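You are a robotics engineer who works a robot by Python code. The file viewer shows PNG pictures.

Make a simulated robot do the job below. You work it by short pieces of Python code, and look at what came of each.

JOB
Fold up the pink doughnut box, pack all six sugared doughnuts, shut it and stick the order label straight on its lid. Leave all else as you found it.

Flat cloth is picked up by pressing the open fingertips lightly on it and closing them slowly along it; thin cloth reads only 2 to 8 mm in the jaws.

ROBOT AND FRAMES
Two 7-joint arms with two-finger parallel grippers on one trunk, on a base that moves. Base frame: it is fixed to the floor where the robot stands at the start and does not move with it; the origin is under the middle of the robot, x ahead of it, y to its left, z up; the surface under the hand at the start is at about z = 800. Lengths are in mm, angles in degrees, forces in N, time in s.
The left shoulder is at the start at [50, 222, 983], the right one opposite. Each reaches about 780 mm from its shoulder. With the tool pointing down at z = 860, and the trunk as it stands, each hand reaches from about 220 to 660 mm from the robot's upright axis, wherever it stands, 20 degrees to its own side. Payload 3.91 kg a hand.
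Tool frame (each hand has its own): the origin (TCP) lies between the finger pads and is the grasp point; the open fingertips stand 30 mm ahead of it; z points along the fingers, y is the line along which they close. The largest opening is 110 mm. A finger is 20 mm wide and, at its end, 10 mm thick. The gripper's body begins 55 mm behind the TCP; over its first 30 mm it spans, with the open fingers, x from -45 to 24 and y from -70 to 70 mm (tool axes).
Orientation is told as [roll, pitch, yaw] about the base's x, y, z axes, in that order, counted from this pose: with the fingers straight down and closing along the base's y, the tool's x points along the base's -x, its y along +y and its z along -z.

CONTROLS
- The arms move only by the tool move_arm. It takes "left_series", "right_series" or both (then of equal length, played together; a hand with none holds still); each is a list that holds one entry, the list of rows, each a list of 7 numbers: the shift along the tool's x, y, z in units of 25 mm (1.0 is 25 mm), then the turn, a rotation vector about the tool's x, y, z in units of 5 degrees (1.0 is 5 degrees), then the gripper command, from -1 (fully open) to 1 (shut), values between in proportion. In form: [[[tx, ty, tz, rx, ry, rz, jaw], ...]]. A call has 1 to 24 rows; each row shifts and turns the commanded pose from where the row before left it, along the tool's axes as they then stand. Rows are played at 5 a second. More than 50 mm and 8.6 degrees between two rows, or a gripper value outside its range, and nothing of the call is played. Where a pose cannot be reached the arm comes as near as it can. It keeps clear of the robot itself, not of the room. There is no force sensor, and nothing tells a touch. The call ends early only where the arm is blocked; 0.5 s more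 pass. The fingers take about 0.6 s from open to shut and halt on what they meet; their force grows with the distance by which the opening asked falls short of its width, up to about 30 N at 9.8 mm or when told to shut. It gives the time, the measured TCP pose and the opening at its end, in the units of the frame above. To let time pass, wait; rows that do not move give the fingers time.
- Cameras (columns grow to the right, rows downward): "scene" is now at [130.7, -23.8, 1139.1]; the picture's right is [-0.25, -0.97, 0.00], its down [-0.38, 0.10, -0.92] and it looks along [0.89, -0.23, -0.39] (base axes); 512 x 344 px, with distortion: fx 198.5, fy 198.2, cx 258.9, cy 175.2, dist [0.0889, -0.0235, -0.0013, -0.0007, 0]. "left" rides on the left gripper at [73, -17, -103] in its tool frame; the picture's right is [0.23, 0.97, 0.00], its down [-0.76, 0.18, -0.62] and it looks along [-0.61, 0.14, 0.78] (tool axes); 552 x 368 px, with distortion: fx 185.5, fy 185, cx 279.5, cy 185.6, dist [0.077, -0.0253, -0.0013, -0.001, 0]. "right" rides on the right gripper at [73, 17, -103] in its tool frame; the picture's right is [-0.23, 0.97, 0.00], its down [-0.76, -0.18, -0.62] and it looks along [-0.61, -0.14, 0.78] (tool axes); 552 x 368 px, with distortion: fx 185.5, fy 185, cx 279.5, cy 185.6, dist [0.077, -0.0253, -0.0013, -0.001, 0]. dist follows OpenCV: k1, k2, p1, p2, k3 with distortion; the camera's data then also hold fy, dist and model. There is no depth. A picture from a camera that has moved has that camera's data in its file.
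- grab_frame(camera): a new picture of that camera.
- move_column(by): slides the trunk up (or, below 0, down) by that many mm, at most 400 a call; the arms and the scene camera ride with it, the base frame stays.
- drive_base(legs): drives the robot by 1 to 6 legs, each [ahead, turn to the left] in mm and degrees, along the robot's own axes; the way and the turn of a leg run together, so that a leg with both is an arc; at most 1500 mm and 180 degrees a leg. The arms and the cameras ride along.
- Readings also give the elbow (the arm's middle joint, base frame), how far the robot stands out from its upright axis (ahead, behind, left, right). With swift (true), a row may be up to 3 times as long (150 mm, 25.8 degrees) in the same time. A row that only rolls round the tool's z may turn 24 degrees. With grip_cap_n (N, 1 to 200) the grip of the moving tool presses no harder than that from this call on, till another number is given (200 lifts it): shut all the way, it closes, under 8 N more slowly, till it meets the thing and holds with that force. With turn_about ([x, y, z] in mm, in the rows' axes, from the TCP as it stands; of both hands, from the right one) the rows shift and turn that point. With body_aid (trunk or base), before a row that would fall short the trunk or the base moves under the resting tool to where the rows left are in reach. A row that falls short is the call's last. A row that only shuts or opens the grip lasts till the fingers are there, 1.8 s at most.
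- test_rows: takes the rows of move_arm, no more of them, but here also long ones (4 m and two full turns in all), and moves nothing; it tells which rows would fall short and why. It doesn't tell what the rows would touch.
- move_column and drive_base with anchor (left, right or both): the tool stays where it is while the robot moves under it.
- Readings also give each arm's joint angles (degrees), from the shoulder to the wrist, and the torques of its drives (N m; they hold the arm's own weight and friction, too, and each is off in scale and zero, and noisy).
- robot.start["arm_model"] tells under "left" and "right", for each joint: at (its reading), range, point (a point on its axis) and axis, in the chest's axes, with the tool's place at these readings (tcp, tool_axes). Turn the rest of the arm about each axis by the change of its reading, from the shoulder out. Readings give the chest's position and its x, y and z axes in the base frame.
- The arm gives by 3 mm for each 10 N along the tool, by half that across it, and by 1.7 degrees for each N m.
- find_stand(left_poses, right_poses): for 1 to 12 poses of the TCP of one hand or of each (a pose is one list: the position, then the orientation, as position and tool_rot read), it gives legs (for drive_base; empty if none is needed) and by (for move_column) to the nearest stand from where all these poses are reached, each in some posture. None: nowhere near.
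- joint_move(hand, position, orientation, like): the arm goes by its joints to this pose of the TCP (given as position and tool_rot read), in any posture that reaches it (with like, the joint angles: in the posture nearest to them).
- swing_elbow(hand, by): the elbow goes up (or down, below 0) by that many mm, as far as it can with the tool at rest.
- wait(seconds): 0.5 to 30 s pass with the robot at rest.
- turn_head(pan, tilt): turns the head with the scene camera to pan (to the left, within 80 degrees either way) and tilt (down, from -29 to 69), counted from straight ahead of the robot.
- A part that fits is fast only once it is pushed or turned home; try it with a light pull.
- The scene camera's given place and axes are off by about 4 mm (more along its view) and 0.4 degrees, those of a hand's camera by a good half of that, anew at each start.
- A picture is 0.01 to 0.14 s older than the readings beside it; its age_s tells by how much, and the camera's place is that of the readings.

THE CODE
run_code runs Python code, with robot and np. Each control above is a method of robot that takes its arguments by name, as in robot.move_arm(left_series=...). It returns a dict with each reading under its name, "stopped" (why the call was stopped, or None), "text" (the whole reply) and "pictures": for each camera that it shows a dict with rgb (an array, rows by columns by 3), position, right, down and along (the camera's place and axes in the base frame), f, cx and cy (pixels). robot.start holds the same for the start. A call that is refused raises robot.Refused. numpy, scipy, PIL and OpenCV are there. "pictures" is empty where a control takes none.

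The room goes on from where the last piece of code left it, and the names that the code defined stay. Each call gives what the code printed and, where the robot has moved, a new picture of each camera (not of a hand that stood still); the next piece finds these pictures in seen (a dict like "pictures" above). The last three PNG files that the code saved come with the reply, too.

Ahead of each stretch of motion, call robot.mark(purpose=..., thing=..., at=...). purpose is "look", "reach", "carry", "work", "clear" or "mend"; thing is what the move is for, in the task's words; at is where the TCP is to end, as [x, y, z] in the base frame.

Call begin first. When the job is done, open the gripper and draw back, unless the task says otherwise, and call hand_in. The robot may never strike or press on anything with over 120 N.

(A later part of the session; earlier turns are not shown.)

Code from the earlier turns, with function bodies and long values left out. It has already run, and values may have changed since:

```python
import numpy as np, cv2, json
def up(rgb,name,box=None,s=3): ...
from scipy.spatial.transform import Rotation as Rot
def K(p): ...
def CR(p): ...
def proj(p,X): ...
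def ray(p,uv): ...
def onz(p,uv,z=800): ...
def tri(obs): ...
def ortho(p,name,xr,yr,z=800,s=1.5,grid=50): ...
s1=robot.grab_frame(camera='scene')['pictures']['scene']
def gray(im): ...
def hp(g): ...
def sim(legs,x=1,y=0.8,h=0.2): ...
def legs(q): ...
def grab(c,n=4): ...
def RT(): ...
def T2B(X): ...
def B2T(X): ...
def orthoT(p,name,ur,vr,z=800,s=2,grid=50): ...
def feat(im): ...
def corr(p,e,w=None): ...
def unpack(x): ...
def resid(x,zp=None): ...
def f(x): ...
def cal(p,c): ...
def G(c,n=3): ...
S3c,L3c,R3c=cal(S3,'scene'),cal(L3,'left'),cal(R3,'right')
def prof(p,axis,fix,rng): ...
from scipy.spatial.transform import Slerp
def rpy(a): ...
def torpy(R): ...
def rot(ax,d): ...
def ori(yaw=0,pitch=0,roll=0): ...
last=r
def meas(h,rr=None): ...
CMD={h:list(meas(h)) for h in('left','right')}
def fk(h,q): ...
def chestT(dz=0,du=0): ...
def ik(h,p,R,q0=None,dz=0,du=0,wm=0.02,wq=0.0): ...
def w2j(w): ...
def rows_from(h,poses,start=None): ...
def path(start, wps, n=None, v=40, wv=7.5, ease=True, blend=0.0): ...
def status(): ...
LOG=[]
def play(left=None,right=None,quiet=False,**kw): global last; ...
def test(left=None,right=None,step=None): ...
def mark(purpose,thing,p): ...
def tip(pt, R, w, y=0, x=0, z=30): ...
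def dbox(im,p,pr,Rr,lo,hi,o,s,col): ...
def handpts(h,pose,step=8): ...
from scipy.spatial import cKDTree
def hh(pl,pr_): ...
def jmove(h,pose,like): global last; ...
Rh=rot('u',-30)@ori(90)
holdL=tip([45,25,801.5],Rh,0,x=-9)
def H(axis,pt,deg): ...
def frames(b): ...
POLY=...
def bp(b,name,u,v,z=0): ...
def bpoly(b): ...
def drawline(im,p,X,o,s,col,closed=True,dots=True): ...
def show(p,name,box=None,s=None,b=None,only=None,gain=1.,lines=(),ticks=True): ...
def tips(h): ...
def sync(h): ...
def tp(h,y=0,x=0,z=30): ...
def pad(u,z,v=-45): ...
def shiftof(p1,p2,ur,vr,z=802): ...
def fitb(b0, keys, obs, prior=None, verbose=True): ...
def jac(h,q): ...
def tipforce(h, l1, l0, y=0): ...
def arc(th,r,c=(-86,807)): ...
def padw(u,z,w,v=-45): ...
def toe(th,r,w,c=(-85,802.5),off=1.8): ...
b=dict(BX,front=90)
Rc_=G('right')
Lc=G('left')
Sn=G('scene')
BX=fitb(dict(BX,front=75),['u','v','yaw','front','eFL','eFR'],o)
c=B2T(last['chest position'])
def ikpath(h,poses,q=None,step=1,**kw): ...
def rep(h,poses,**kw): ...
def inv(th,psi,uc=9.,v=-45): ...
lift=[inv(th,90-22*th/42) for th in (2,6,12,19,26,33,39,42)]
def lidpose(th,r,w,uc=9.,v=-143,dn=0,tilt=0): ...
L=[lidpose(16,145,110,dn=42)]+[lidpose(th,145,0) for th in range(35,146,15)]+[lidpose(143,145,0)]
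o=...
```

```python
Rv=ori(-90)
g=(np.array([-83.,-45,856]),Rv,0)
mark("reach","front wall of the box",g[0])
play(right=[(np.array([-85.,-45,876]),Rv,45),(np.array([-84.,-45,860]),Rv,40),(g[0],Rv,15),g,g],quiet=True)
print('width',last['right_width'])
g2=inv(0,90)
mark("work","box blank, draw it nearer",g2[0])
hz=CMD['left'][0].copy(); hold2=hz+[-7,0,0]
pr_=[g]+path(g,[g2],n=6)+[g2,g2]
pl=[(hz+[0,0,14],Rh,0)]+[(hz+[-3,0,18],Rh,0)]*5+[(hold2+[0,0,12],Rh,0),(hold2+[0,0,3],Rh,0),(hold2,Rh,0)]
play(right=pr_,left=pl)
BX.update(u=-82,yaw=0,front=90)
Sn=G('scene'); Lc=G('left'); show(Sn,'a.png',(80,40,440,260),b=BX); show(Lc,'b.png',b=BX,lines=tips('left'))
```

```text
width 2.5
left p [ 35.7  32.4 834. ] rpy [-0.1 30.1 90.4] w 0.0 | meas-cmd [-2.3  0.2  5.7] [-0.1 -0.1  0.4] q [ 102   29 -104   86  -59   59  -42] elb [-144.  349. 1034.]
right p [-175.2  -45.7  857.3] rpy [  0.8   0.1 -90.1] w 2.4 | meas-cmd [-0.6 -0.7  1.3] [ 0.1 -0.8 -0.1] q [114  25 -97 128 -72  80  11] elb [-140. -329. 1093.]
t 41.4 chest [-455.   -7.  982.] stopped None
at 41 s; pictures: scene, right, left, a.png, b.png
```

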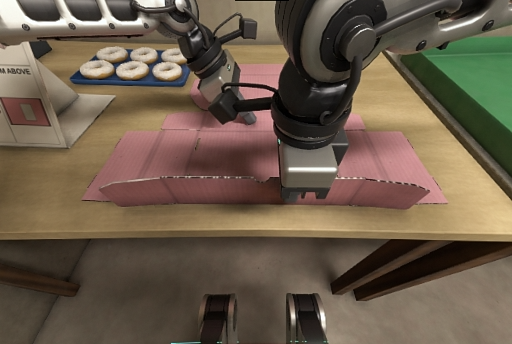

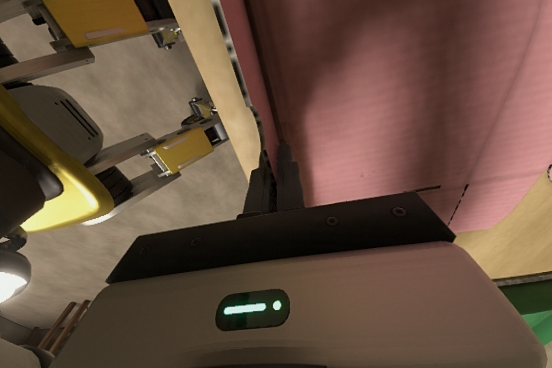

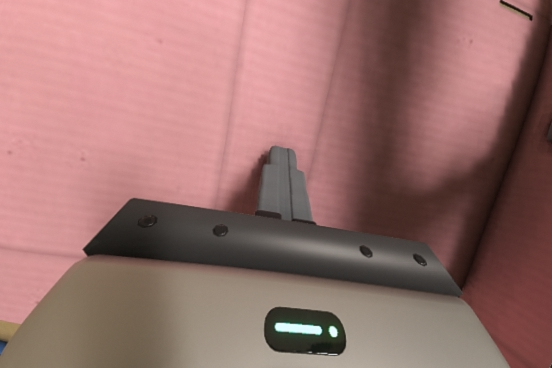

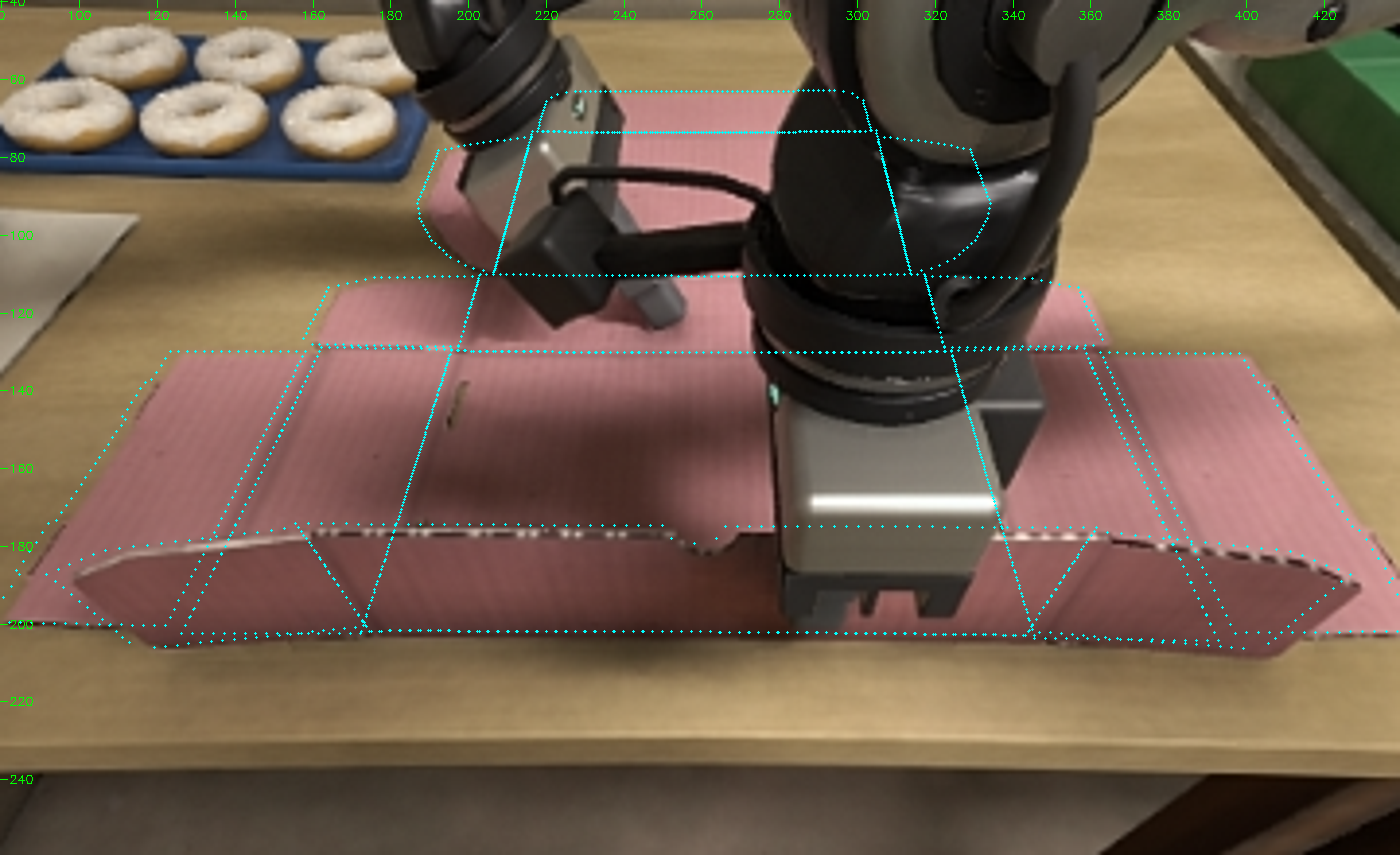

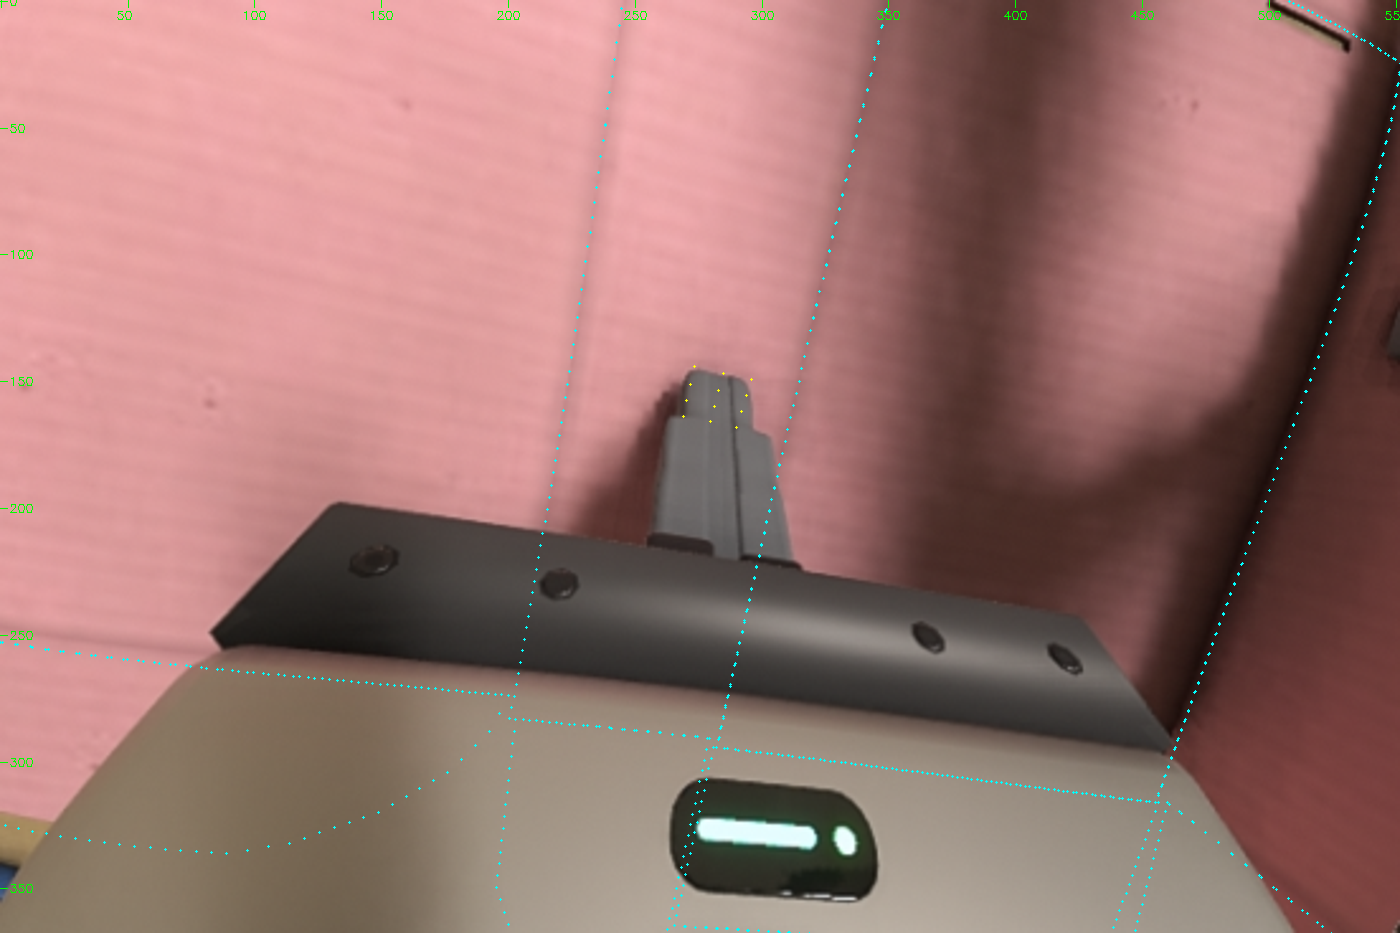

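```python
BX.update(u=-82.5,v=-4)
def bpts(b,step=8,only=None):
    from matplotlib.path import Path as MP
    F=frames(b); out={}
    for k,v in POLY.items():
        if only and k not in only: continue
        v=np.array(v,float); g=np.stack(np.meshgrid(np.arange(v[:,0].min(),v[:,0].max(),step),np.arange(v[:,1].min(),v[:,1].max(),step)),-1).reshape(-1,2)
        g=g[MP(v).contains_points(g)]
        e=np.vstack([np.linspace(v[i],v[(i+1)%len(v)],int(np.linalg.norm(v[i]-v[(i+1)%len(v)])/4)+2) for i in range(len(v))])
        g=np.vstack([g,e]); out[k]=(np.c_[g,np.zeros(len(g)),np.ones(len(g))]@F[k].T)[:,:3]
    return out
try: import matplotlib
except Exception as ex:
    def bpts(b,step=8,only=None):
        F=frames(b); out={}
        for k,v in POLY.items():
            if only and k not in only: continue
            v=np.array(v,np.float32); g=np.stack(np.meshgrid(np.arange(v[:,0].min(),v[:,0].max(),step),np.arange(v[:,1].min(),v[:,1].max(),step)),-1).reshape(-1,2)
            g=g[[cv2.pointPolygonTest(v,(float(a),float(c)),False)>0 for a,c in g]]
            e=np.vstack([np.linspace(v[i],v[(i+1)%len(v)],int(np.linalg.norm(v[i]-v[(i+1)%len(v)])/4)+2) for i in range(len(v))])
            g=np.vstack([g,e]); out[k]=(np.c_[g,np.zeros(len(g)),np.ones(len(g))]@F[k].T)[:,:3]
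        return out
def segd(X,a,b):
    d=b-a; t=np.clip((X-a)@d/(d@d),0,1); return np.linalg.norm(X-a-t[:,None]*d,axis=1).min()
def tilted(th,psi,uc=8.8):
    t=np.radians(th); return dict(BX,pitch=th,back=th,front=psi,u=uc-91.3*np.cos(t),z=802+91.3*np.sin(t))
pl_,Rl_,_=meas('left'); wr=pl_-Rl_[:,2]*190; el=B2T(last['left_elbow'])
for th in (30,36,42,48):
    B_=bpts(tilted(th,90-22*th/42)); print(th,{k:round(segd(X,el,wr)) for k,X in B_.items() if k in('eFL','iL','oL','front')})
lift=[inv(th,90-22*th/42) for th in (2,6,12,19,26,33,39,42)]
mark("work","box floor, fold it against the back wall",lift[-1][0])
play(right=lift)
Sn=G('scene'); Lc=G('left'); b=tilted(42,68); show(Sn,'a.png',b=b); show(Lc,'b.png',b=b,lines=tips('left'))
print(last['left_joint torques'],last['right_joint torques'])
```

```text
30 {'front': 134, 'eFL': 107, 'oL': 156, 'iL': 141}
36 {'front': 119, 'eFL': 89, 'oL': 138, 'iL': 124}
42 {'front': 104, 'eFL': 71, 'oL': 120, 'iL': 107}
48 {'front': 89, 'eFL': 53, 'oL': 102, 'iL': 91}
left p [ 35.9  32.5 835. ] rpy [ 0.  30.2 90.4] w 0.0 | meas-cmd [-2.1  0.3  6.7] [-0.2 -0.   0.4] q [ 102   29 -104   86  -59   58  -42] elb [-145.  347. 1034.]
right p [-110.4  -46.5  976. ] rpy [-19.5   0.3 -90.3] w 2.4 | meas-cmd [-1.2 -1.5  0.7] [ 0.3 -0.5 -0.3] q [115  22 -89  93 -47 103 -12] elb [-143. -314. 1103.]
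t 43.4 chest [-456.   -7.  984.] stopped None
[8.53, -0.24, 2.67, -0.76, -0.46, 0.06, -0.08] [11.49, 1.11, 5.08, -2.51, 0.48, -0.08, 0.09]
at 43 s; pictures: scene, right, a.png, b.png
```

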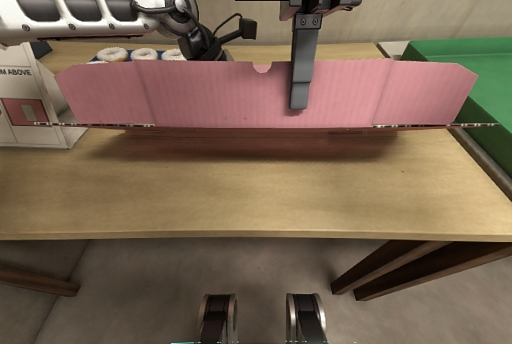

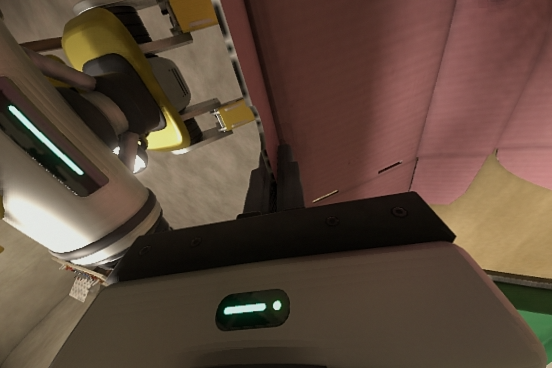

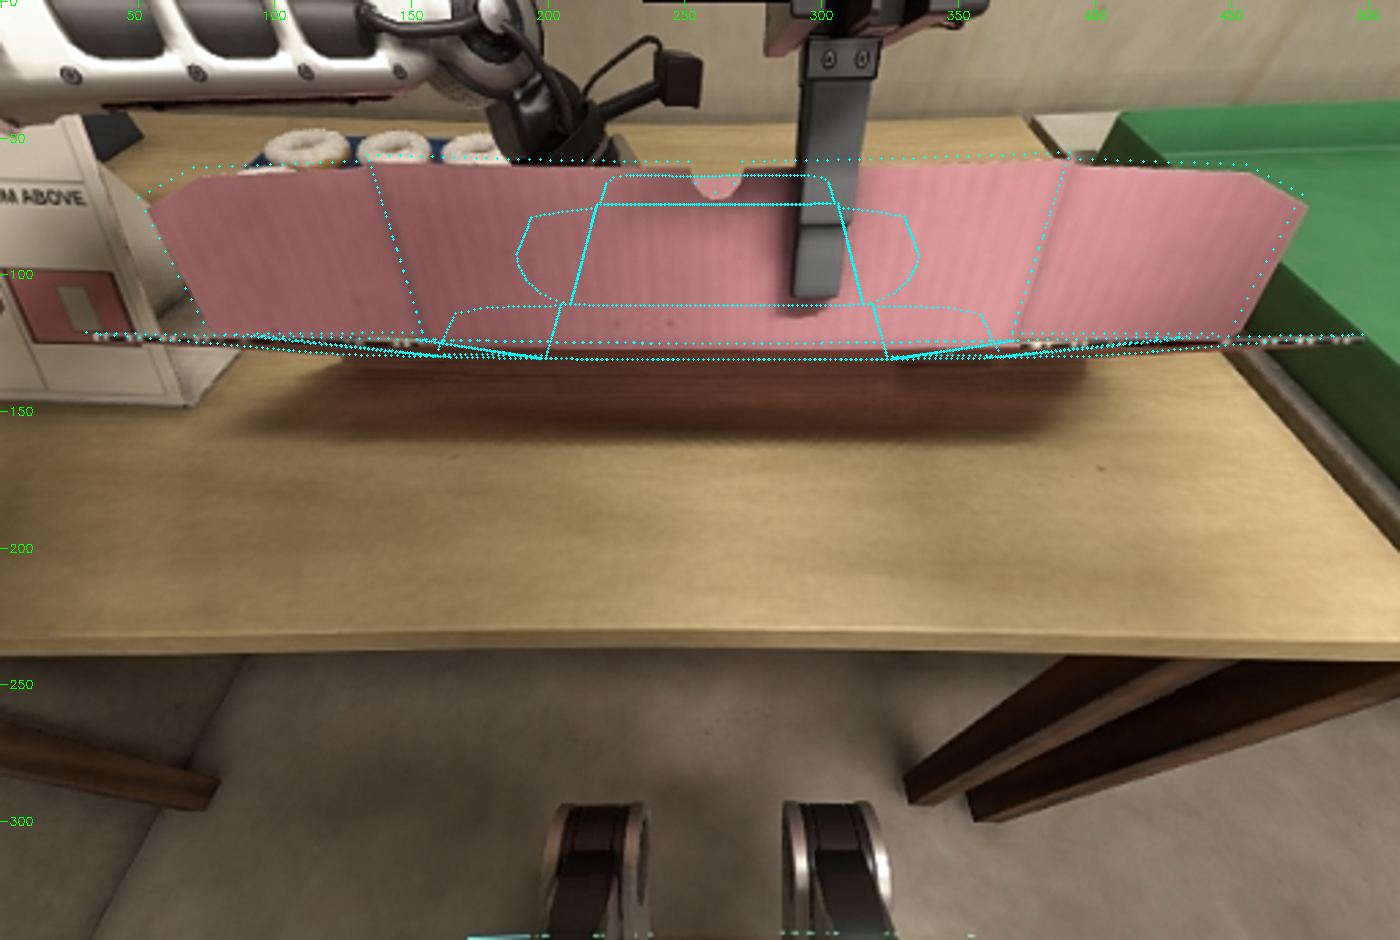

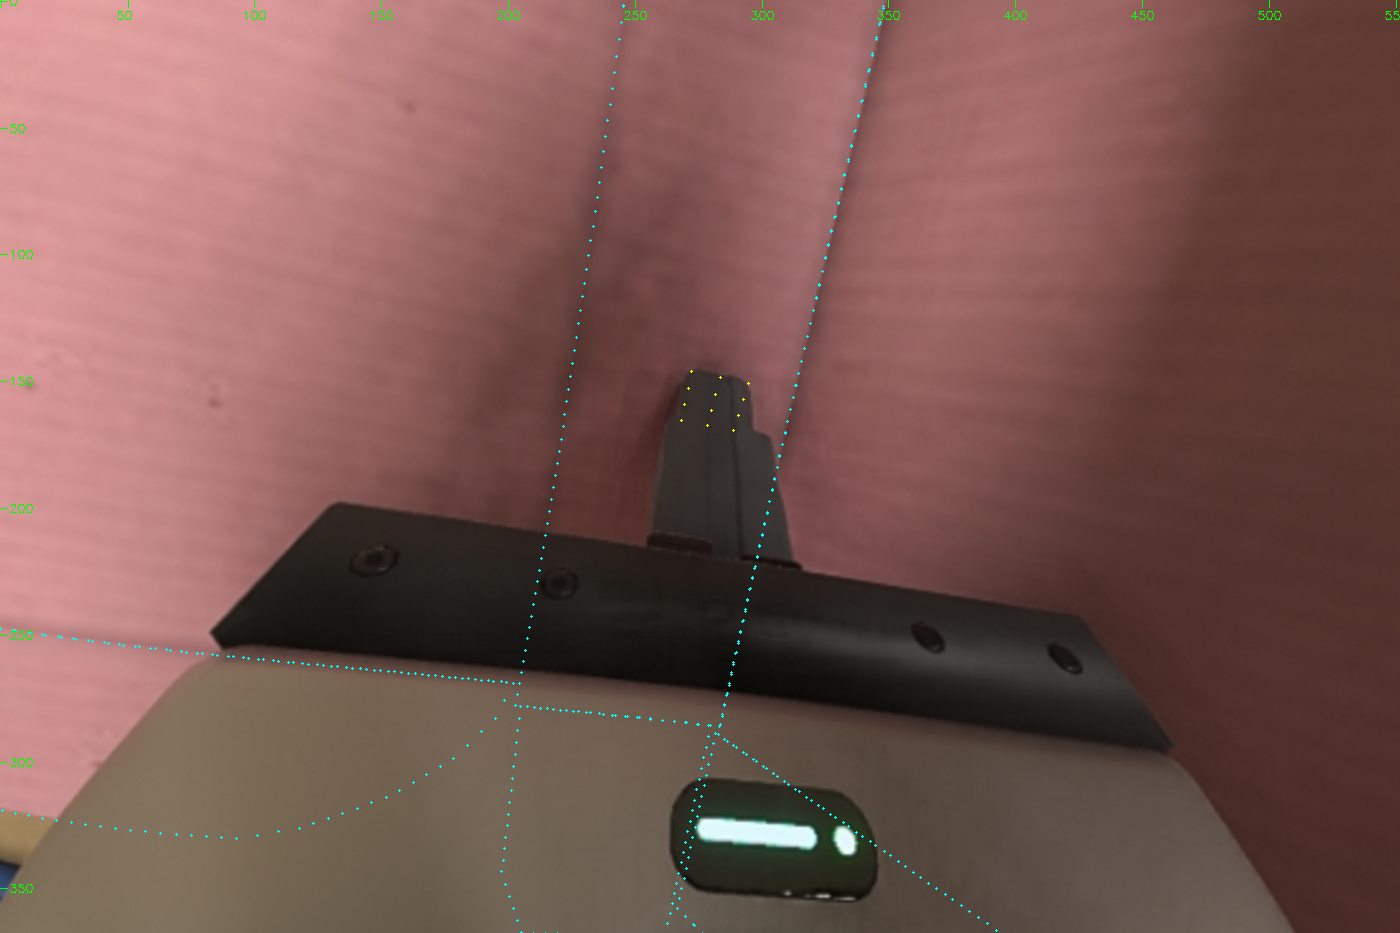

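```python
RB1=G('right')
Rh2=rot('v',-8)@Rh
HZ=hold2[2]-(holdL[0][2])   # commanded depth that gave about 10 N
def holdpose(u,v,R,dz=0,x=-9,y=0): 
    return tip([u,v,801.5+HZ+dz],R,0,x=x,y=y)
h3=holdpose(-88,30,Rh2,y=8)
def clear(h,pose,b,skip=()):
    Hs=handpts(h,pose); B_=bpts(b); out={}
    T_=cKDTree(np.vstack(Hs[4:])); 
    return {k:round(T_.query(X)[0].min()) for k,X in B_.items() if k not in skip}
for th in (95,105,115): print(th,{k:v for k,v in clear('left',h3,dict(BX,back=th,front=72)).items() if v<45})
down=[inv(th,90-22*th/42) for th in (39,33,26,19,13,8,4)]
down[-3:]=[inv(13,83),inv(8,85),inv(4,87)]; down+=[inv(1,89),inv(0,90),inv(0,90),inv(0,90)]
c0=CMD['left']
pl=[c0,c0,(c0[0]+[0,0,6],Rh,0),(c0[0]+[-8,0,32],Rh,0)]+path((c0[0]+[-8,0,32],Rh,0),[(h3[0]+[30,5,45],Rh2,0),(h3[0]+[0,0,12],Rh2,0)],n=5,ease=False)+[(h3[0]+[0,0,4],Rh2,0),h3]
print([round(hh(a,b_)) for a,b_ in zip(pl,down)],len(pl),len(down))
mark("work","box floor, lay it down again",down[-1][0])
play(left=pl,right=down)
Sn=G('scene'); Lc=G('left'); Rc_=G('right'); b=dict(BX,back=16); show(Sn,'a.png',(80,20,440,240),b=b); show(Lc,'b.png',b=b); show(Rc_,'c.png',b=b,gain=1.3)
```

```text
95 {'base': 44, 'front': 42, 'back': 35, 'lid': 35, 'eBL': 42, 'wL': 37}
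105 {'base': 44, 'front': 42, 'back': 23, 'lid': 12, 'flap': 20, 'eBL': 32, 'wL': 15}
115 {'base': 44, 'front': 42, 'back': 10, 'lid': 1, 'flap': 2, 'eBL': 26, 'wL': 1}
[76, 86, 94, 83, 64, 45, 24, 16, 20, 20, 20] 11 11
left p [-85.4  38.1 834.2] rpy [-9.4 29.9 85.5] w 0.0 | meas-cmd [-1.1  0.9  5.1] [-0.2 -0.1  0.2] q [ 113   41 -112  124  -80   44  -14] elb [-188.  402. 1068.]
right p [-174.4  -45.3  856.2] rpy [  0.2   0.3 -90.1] w 2.4 | meas-cmd [ 0.2 -0.3  0.2] [ 0.3 -0.2 -0.1] q [114  24 -98 127 -71  79  10] elb [-144. -328. 1094.]
t 45.8 chest [-455.   -7.  982.] stopped None
at 46 s; pictures: scene, right, left, a.png, b.png, c.png
```

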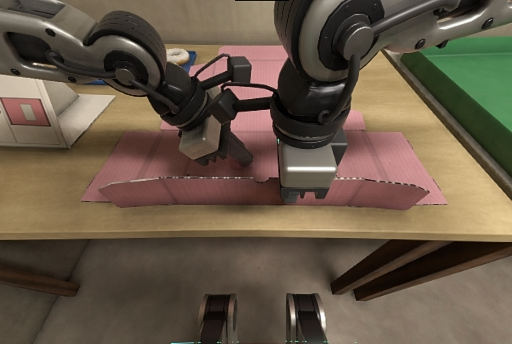

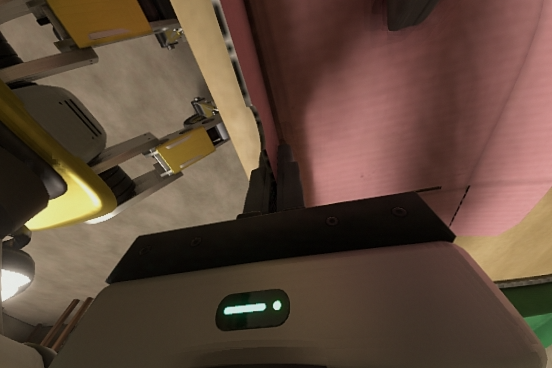

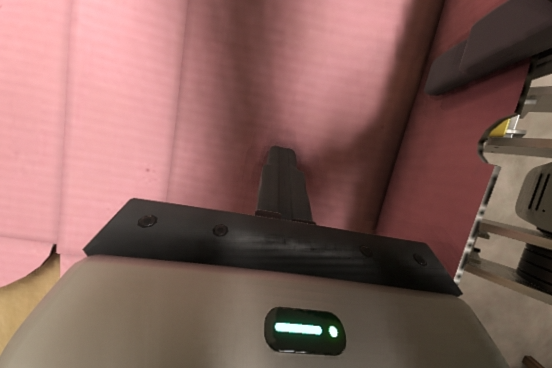

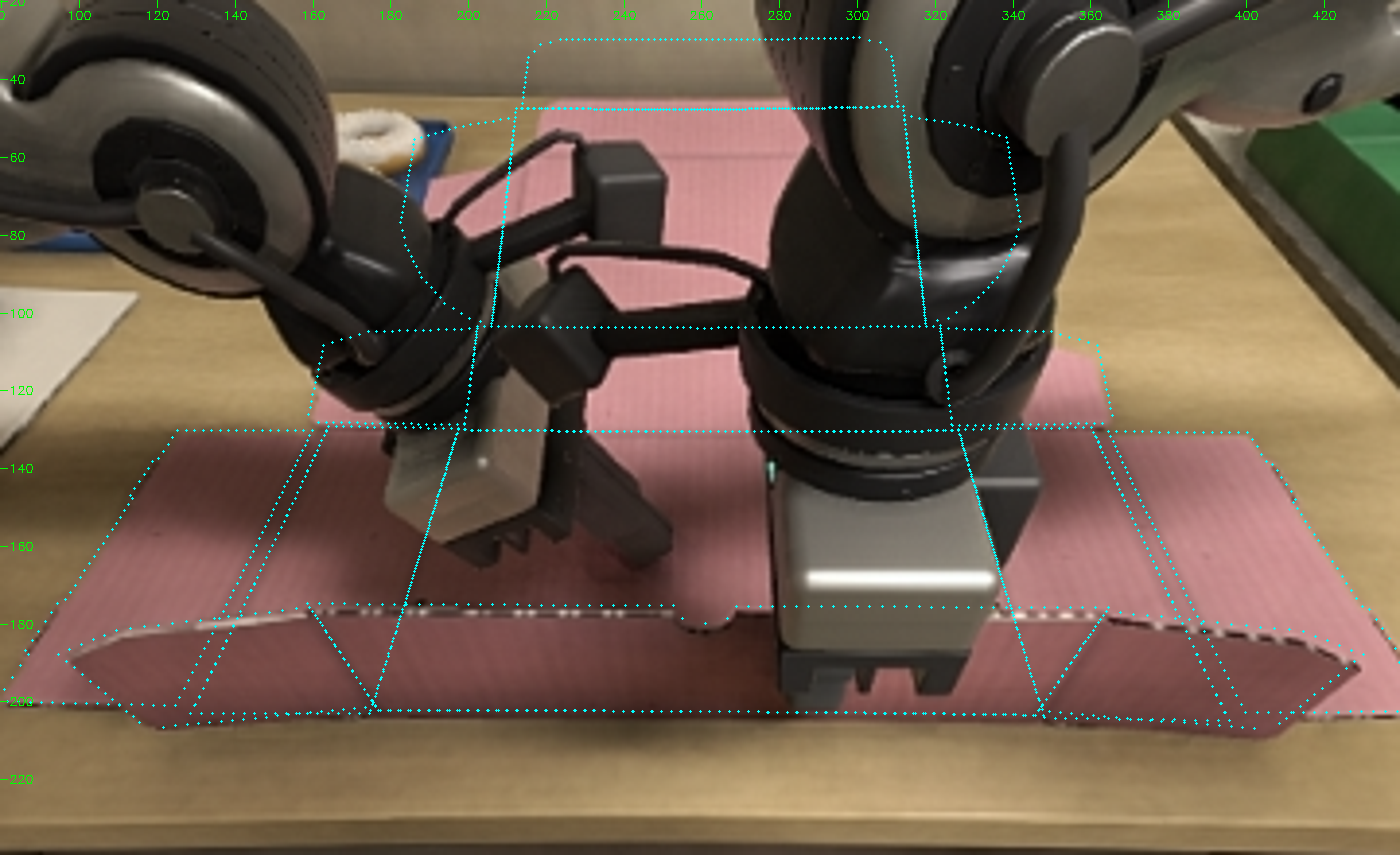

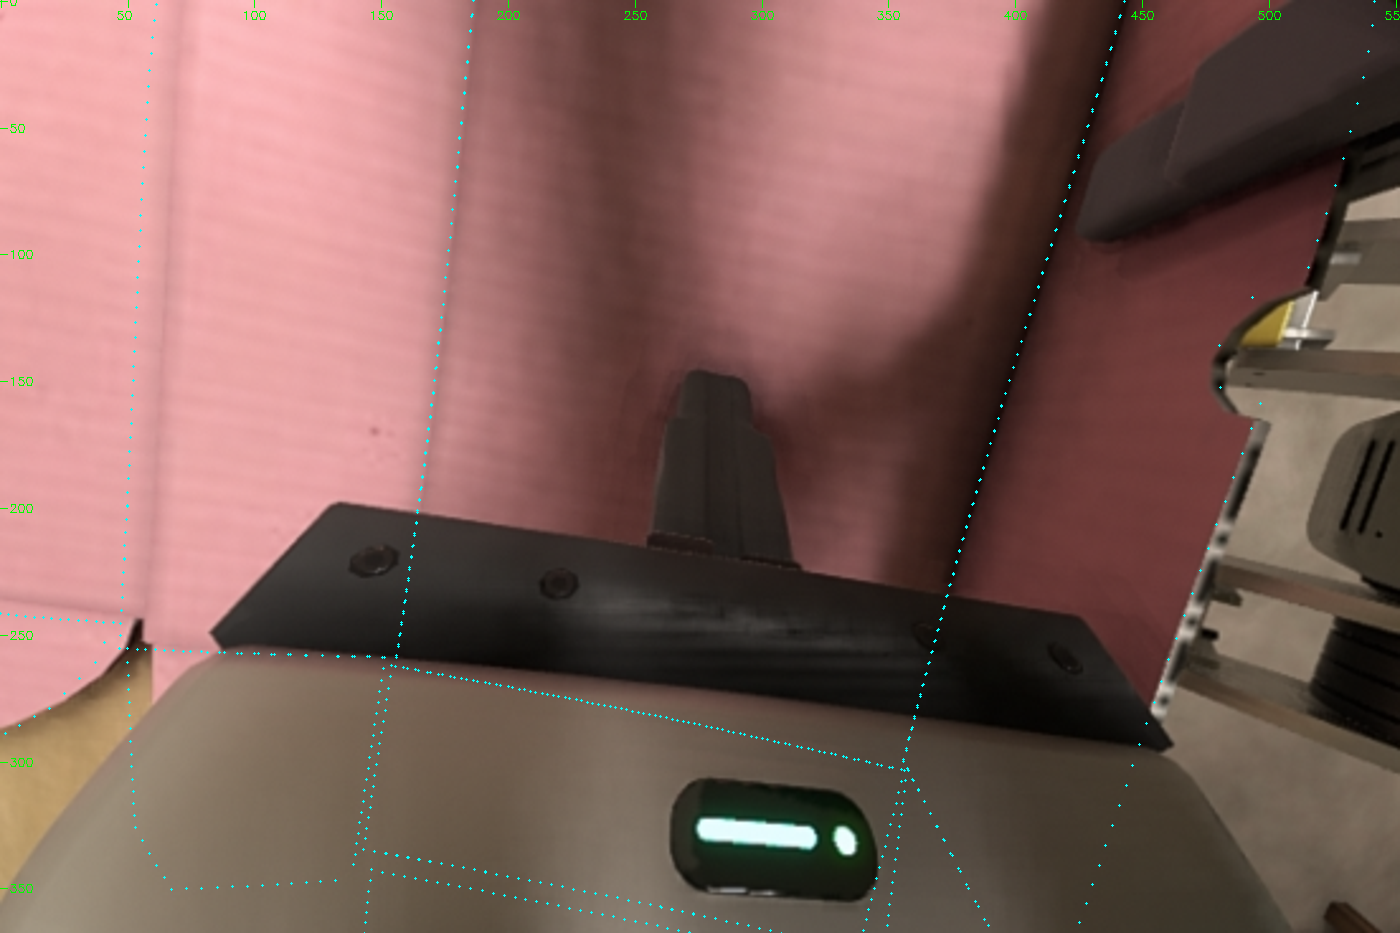

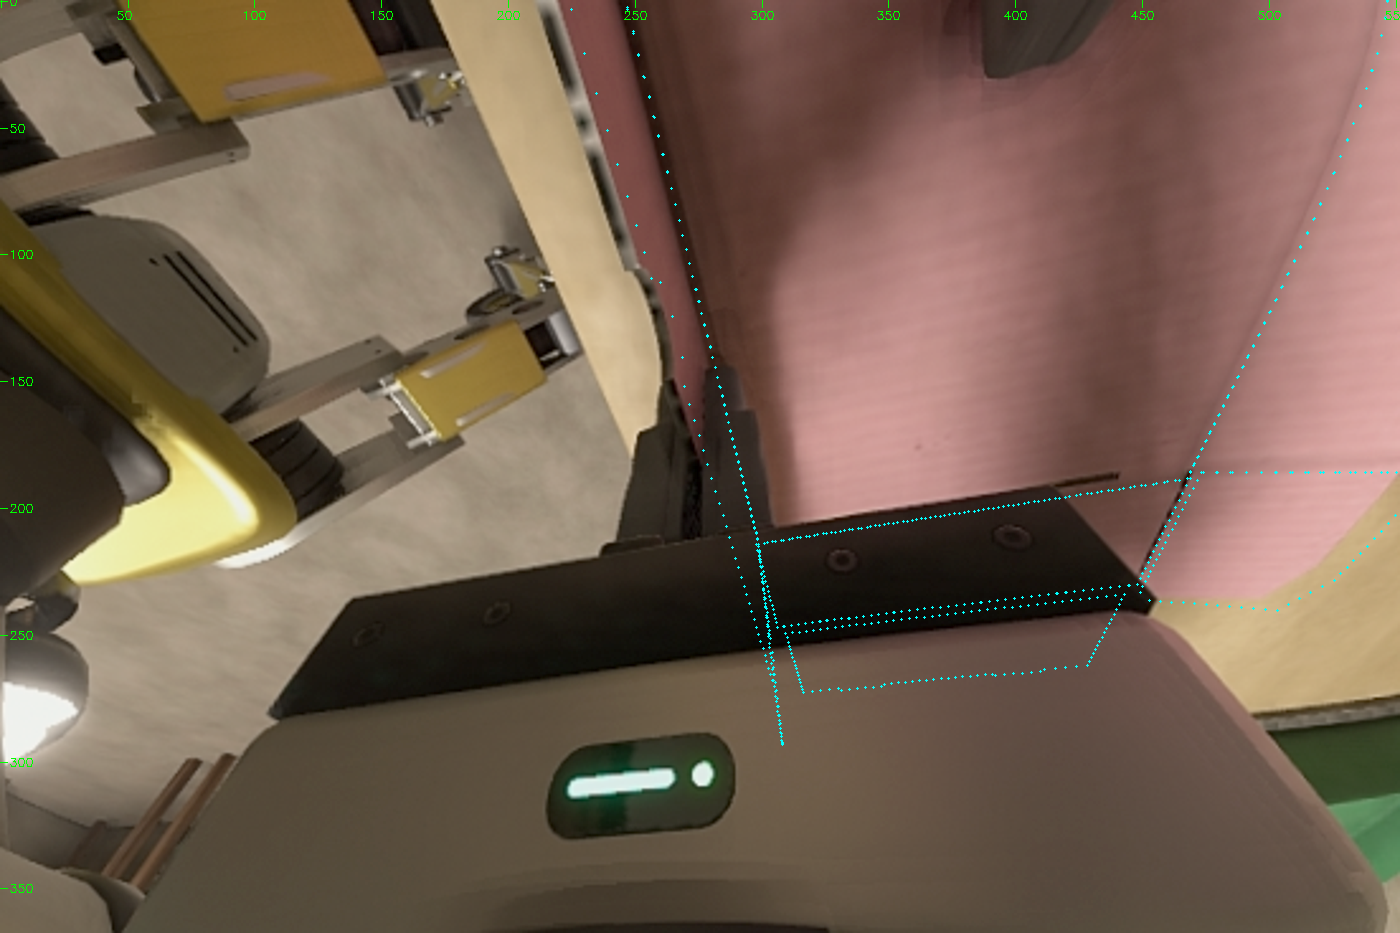

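```python
o=[(Sn,'flap',(410.5,-50),(410.5,50),(250,45.2)),(Sn,'flap',(344.5,-50),(344.5,50),(262,59.9)),(Lc,'lid',(164.3,-50),(164.3,100),(62,150)),(Sn,'eBR',(148,-225.2),(360.5,112.5))]
b=fitb(dict(BX,back=9),['back','lid'],o)
BX.update(back=b['back'],lid=b['lid'])
s1c=cal(s1,'scene')
print('tray foot',B2T(onz(S3c,[(402,58),(450,107),(511,170)],800)).round())
for z in (840,850,860): print('rim',z,B2T(onz(S3c,[(411,41),(511,123)],z)).round(),B2T(onz(s1c,[(247,114),(340,134)],z)).round())
show(S3c,'a.png',(380,20,512,200))
```

```text
{'back': 9.1, 'lid': -0.4} res [ 0.2 -0.2  0.5 -0.2 -1.9]
tray foot [[ 344. -434.  800.]
 [  86. -437.  800.]
 [-101. -436.  800.]]
rim 840 [[ 355. -441.  840.]
 [ -25. -452.  840.]] [[ 353. -442.  840.]
 [-209. -448.  840.]]
rim 850 [[ 327. -423.  850.]
 [ -37. -434.  850.]] [[ 321. -412.  850.]
 [-220. -419.  850.]]
rim 860 [[ 299. -406.  860.]
 [ -50. -417.  860.]] [[ 290. -383.  860.]
 [-231. -389.  860.]]
at 46 s; pictures: a.png
```

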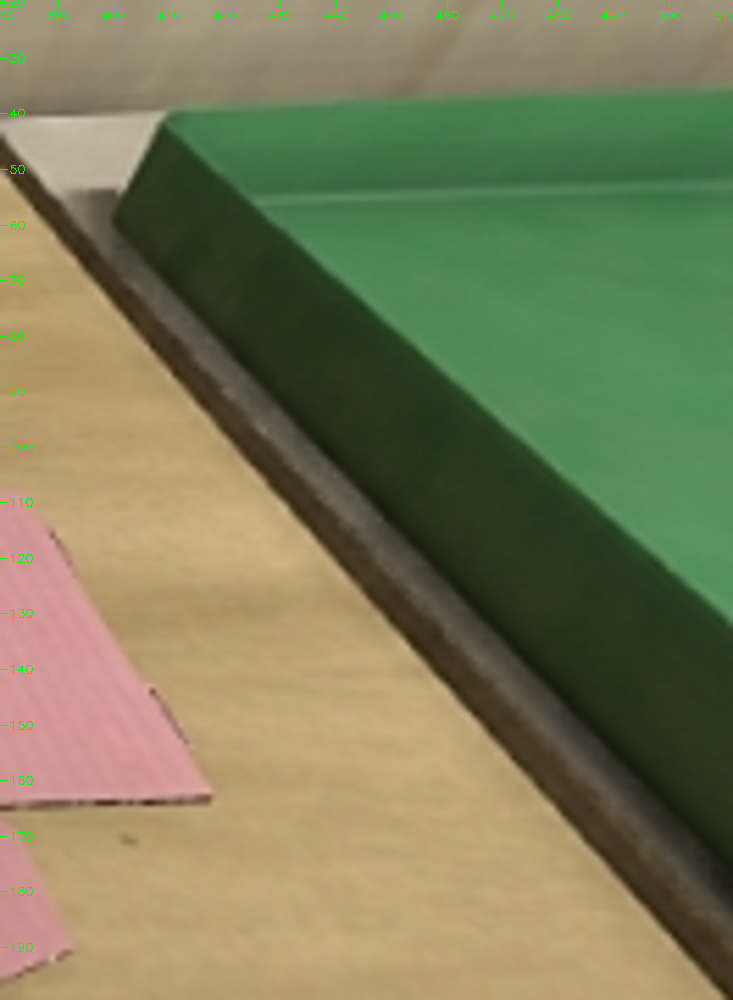

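```python
def side(th=0,diag=0,tilt=0):
    z=np.array([0,1.,0]); x=np.array([1.,0,0]); R=np.c_[x,np.cross(z,x),z]
    return rot('v',-th)@rot('z',-diag)@rot('u',-tilt)@R
Ra=side(0,10,16)
pre=tip([160,-212,818],Ra,110,y=55)
c0=CMD['right']
w1=(c0[0]+[0,0,8],Rv,50); w2=(c0[0]+[0,-15,75],Rv,70)
mid=Slerp([0,1],Rot.from_matrix([Rv,Ra]))(0.6).as_matrix()
pr_=[(c0[0],Rv,45)]+path((c0[0],Rv,45),[w2,(np.array([30,-200,950.]),mid,110),(pre[0]+[0,-8,35],Ra,110),pre],blend=1)
print(len(pr_),[round(hh(CMD['left'],p)) for p in pr_[:8]]); o=rep('right',pr_)
print([tuple(a[3][3].round()) for a in o[::4]])
t=test(right=pr_)
if 'every row' in t['text']:
    mark("reach","lid of the box, under its right wing",pre[0]); play(right=pr_)
    BX.update(front=72)
    Sn=G('scene'); Rc_=G('right'); show(Sn,'a.png',(200,0,512,210),b=BX,lines=tips('right')); show(Rc_,'b.png',b=BX,gain=1.2,lines=tips('right'))
```

```text
22 [20, 25, 28, 38, 47, 61, 80, 94]
right max err 0.0 min margin 17 q0 [115.  24. -98. 127. -70.  79.  10.] q1 [ 78.  40. -72.  43. -30.  78.   4.] elb [-163. -400.  936.]
[(np.float64(-146.0), np.float64(-328.0), np.float64(1096.0)), (np.float64(-181.0), np.float64(-378.0), np.float64(1114.0)), (np.float64(-201.0), np.float64(-434.0), np.float64(1057.0)), (np.float64(-202.0), np.float64(-445.0), np.float64(1023.0)), (np.float64(-182.0), np.float64(-429.0), np.float64(985.0)), (np.float64(-163.0), np.float64(-401.0), np.float64(944.0))]
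every row is in reach
left p [-85.5  38.2 834.1] rpy [-9.3 30.1 85.5] w 0.0 | meas-cmd [-1.1  1.   5. ] [-0.4 -0.   0.1] q [ 113   41 -112  124  -80   44  -14] elb [-188.  401. 1067.]
right p [ 157.  -225.9  880.1] rpy [-74.5   0.2 170.1] w 107.5 | meas-cmd [-0.6 -0.4  1. ] [ 0.5 -0.3  0.1] q [ 82  41 -85  44 -19  76  -1] elb [-163. -402.  953.]
t 50.9 chest [-455.   -7.  982.] stopped None
at 51 s; pictures: scene, right, a.png, b.png
```

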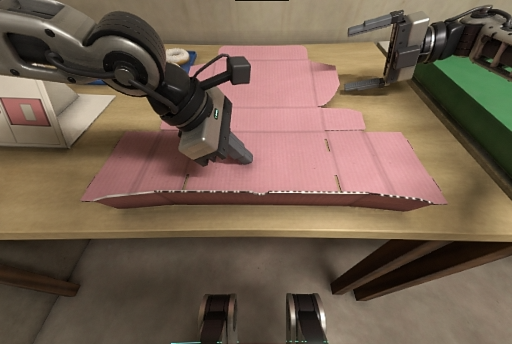

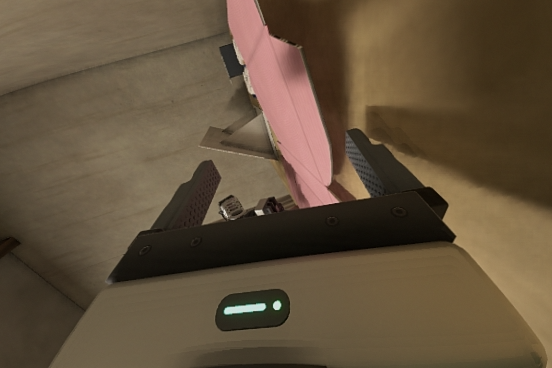

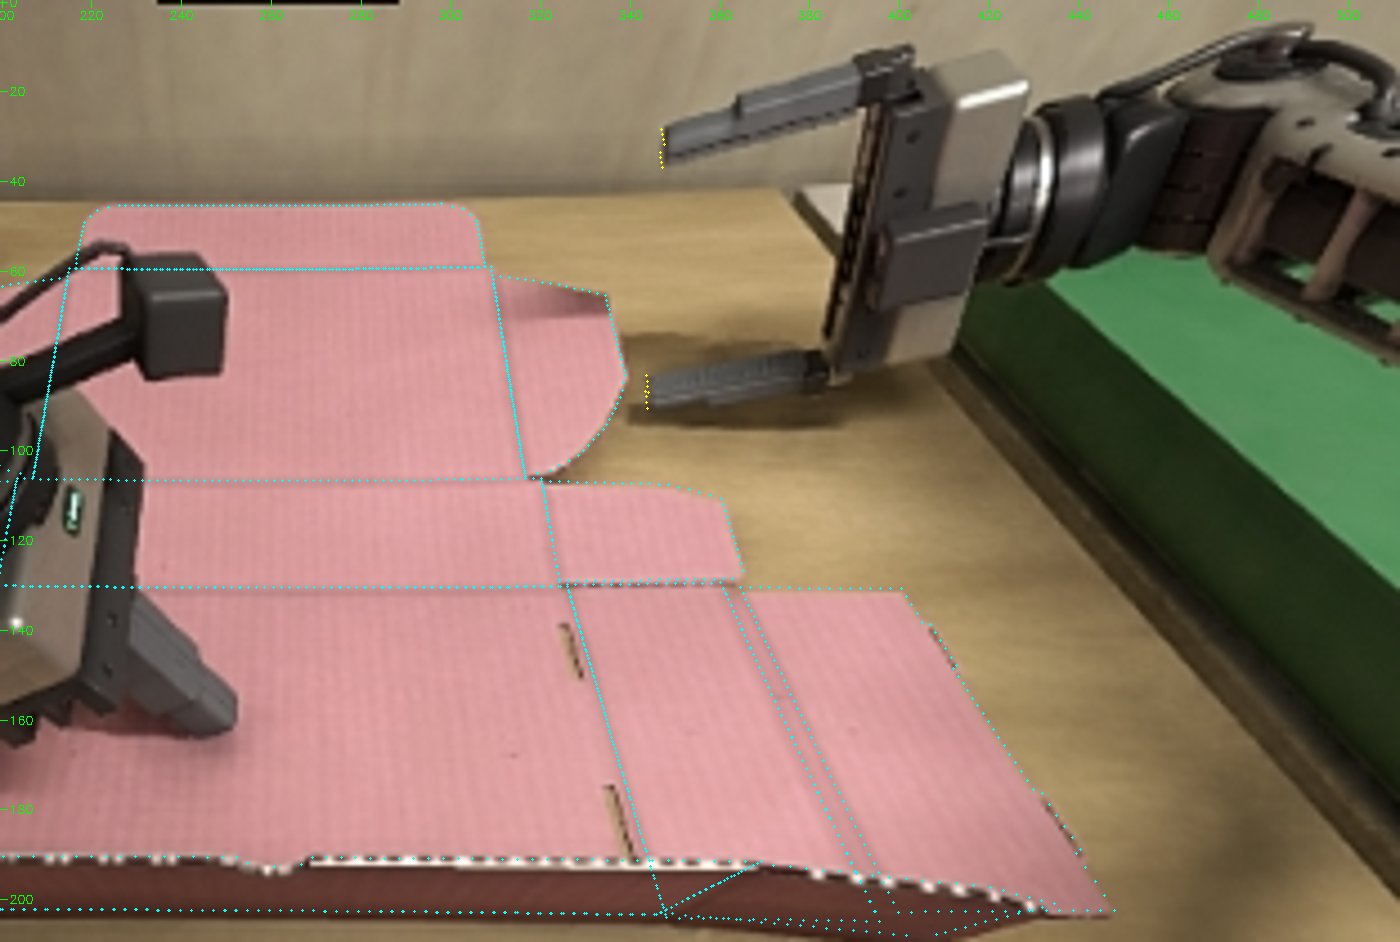

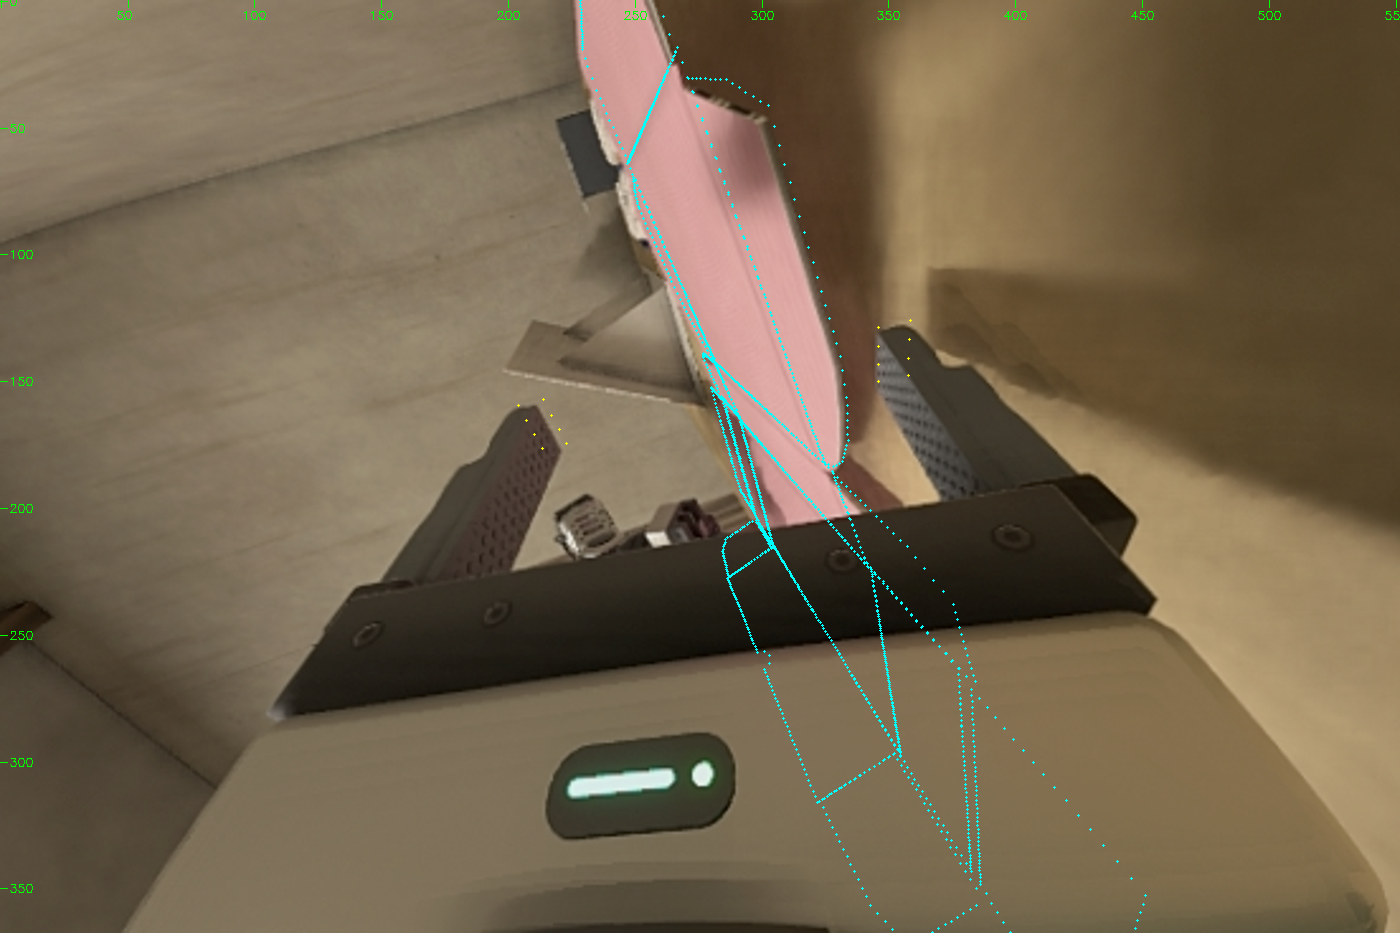

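```python
def handpts(h,pose,step=8):
    p,R,w=pose; sy=-1 if h=='left' else 1
    B=[((-10,w/2,0),(10,w/2+10,30)),((-10,-w/2-10,0),(10,-w/2,30)),((-11,w/2,-70),(11,w/2+15,0)),((-11,-w/2-15,-70),(11,-w/2,0)),
       ((-27,-57,-108),(27,57,-55)),((-45,-23,-100),(-27,23,-55)),((60,sy*17-19,-138),(105,sy*17+19,-93)),((25,sy*10-10,-140),(65,sy*10+10,-118)),((-40,-40,-165),(40,40,-108))]
    out=[]
    for lo,hi in B:
        ax=[np.linspace(a,b,max(2,int((b-a)/step)+1)) for a,b in zip(lo,hi)]
        g=np.stack(np.meshgrid(*ax,indexing='ij'),-1).reshape(-1,3)
        g=g[((np.abs(g-lo)<1e-6)|(np.abs(g-hi)<1e-6)).any(1)]; out.append(g@R.T+p)
    k=np.arange(300); zz=1-2*(k+.5)/300; a=k*2.399963; sp=np.c_[np.sqrt(1-zz**2)*np.cos(a),np.sqrt(1-zz**2)*np.sin(a),zz]
    out.append(sp*56+p-R[:,2]*190)
    return out
UC=8.8
def lidp(th,w,r=150,vt=-127,roll=None,diag=0,tilt=0,dn=-1.):
    t=np.radians(th); R=side(th if roll is None else roll,diag,tilt)
    pt=np.array([UC,vt,801.8])+r*np.array([np.cos(t),0,np.sin(t)])+(dn if w>0 else 0)*np.array([-np.sin(t),0,np.cos(t)])
    return tip(pt,R,w,y=w/2)
pr_=[tip([161,-200,816.5],Ra,110,y=55),tip([163,-178,816],Ra,110,y=55),tip([163,-160,819],side(2,9,14),110,y=55),
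 lidp(13,110,153,-147,7,7,10),lidp(19,110,151,-136,14,4,5),lidp(25,105,150,-129,21,2,1),lidp(31,85,roll=29),lidp(37,55),lidp(43,26),lidp(48,0),lidp(52,0)]
pr_+=[lidp(58,0,149.5)]+[lidp(th,0,149) for th in (66,74,82,90,95,98)]
print([round(min(a[:,2].min() for a in handpts('right',p))) for p in pr_])
print([round(hh(CMD['left'],p)) for p in pr_[-4:]], {k:v for k,v in clear('left',CMD['left'],dict(BX,back=99)).items() if v<45})
rep('right',pr_); t=test(right=pr_)
if 'every row' in t['text']:
    mark("work","back wall and lid, fold them up",pr_[-1][0]); play(right=pr_)
    b=dict(BX,back=98,lid=0); Sn=G('scene'); Rc_=G('right'); Lc=G('left'); show(Sn,'a.png',b=b); show(Rc_,'b.png',b=b,gain=1.2); show(Lc,'c.png',b=b,gain=1.2)
```

```text
[807, 806, 809, 824, 835, 846, 852, 851, 853, 855, 864, 873, 882, 889, 894, 895, 894, 894]
[149, 137, 131, 128] {'front': 43, 'back': 30, 'lid': 29, 'flap': 44, 'wL': 30}
right max err 0.0 min margin 39 q0 [ 77.  39. -71.  45. -31.  76.   4.] q1 [ 49.  58. -41.  99. -27.  61. -81.] elb [-263. -473.  883.]
every row is in reach
Traceback (most recent call last):
  File "code37", line 26, in <module>
    mark("work","back wall and lid, fold them up",pr_[-1][0]); play(right=pr_)
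                                                               ~~~~^^^^^^^^^^^
  File "code12", line 69, in play
    last=robot.move_arm(**a,**kw); LOG.append({k_:v_ for k_,v_ in last.items() if k_!='pictures'})
Refused: row 5 steps farther than a row can; nothing moved
at 51 s; pictures: scene
```

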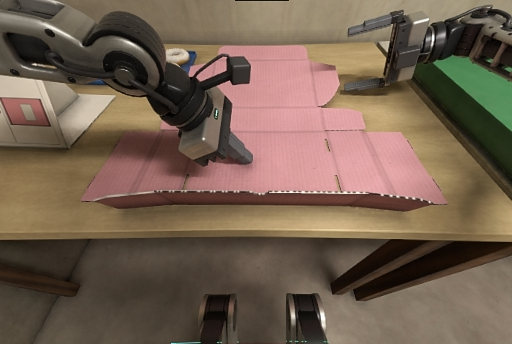

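```python
_play=play
def lerp(a,b,t): return (np.array(a[0])*(1-t)+np.array(b[0])*t,a[1]@Rot.from_rotvec(Rot.from_matrix(a[1].T@b[1]).as_rotvec()*t).as_matrix(),a[2]*(1-t)+b[2]*t)
def play(left=None,right=None,**kw):
    S={h:list(x) for h,x in(('left',left),('right',right)) if x}; n=max(len(x) for x in S.values())
    for h in S: S[h]=[tuple(CMD[h])]+S[h]+[S[h][-1]]*(n-len(S[h]))
    O_={h:[] for h in S}
    for i in range(n):
        k=max(int(np.ceil(max(np.linalg.norm(np.array(S[h][i+1][0])-S[h][i][0])/49.5,np.degrees(Rot.from_matrix(S[h][i][1].T@S[h][i+1][1]).magnitude())/8.55,1e-3))) for h in S)
        for h in S: O_[h]+=[lerp(S[h][i],S[h][i+1],(j+1)/k) for j in range(k)]
    return _play(**O_,**kw)
pr_[4]=lidp(19,110,151,-136,13,4.5,5.5); pr_[5]=lidp(25,105,150,-129,20,2,2); pr_[6]=lidp(31,85,roll=28); pr_[7]=lidp(37,55,roll=36)
mark("work","back wall and lid, fold them up",pr_[-1][0]); play(right=pr_)
b=dict(BX,back=98,lid=0); Sn=G('scene'); Rc_=G('right'); Lc=G('left'); show(Sn,'a.png',b=b); show(Rc_,'b.png',b=b,gain=1.2); show(Lc,'c.png',b=b,gain=1.2)
```

```text
left p [-86.2  38.9 834. ] rpy [-9.3 29.8 85.6] w 0.0 | meas-cmd [-1.8  1.7  4.9] [-0.1 -0.1  0.2] q [ 114   41 -113  124  -80   43  -15] elb [-194.  401. 1070.]
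right p [ -12.3 -160.6  951.3] rpy [95.2 80.9  5.1] w 2.7 | meas-cmd [-0.4 -3.6  2. ] [ 0.8 -1.1 -0.1] q [ 58  64 -55 100 -16  58 -91] elb [-267. -485.  916.]
t 54.9 chest [-456.   -7.  982.] stopped None
at 55 s; pictures: scene, right, a.png, b.png, c.png
```

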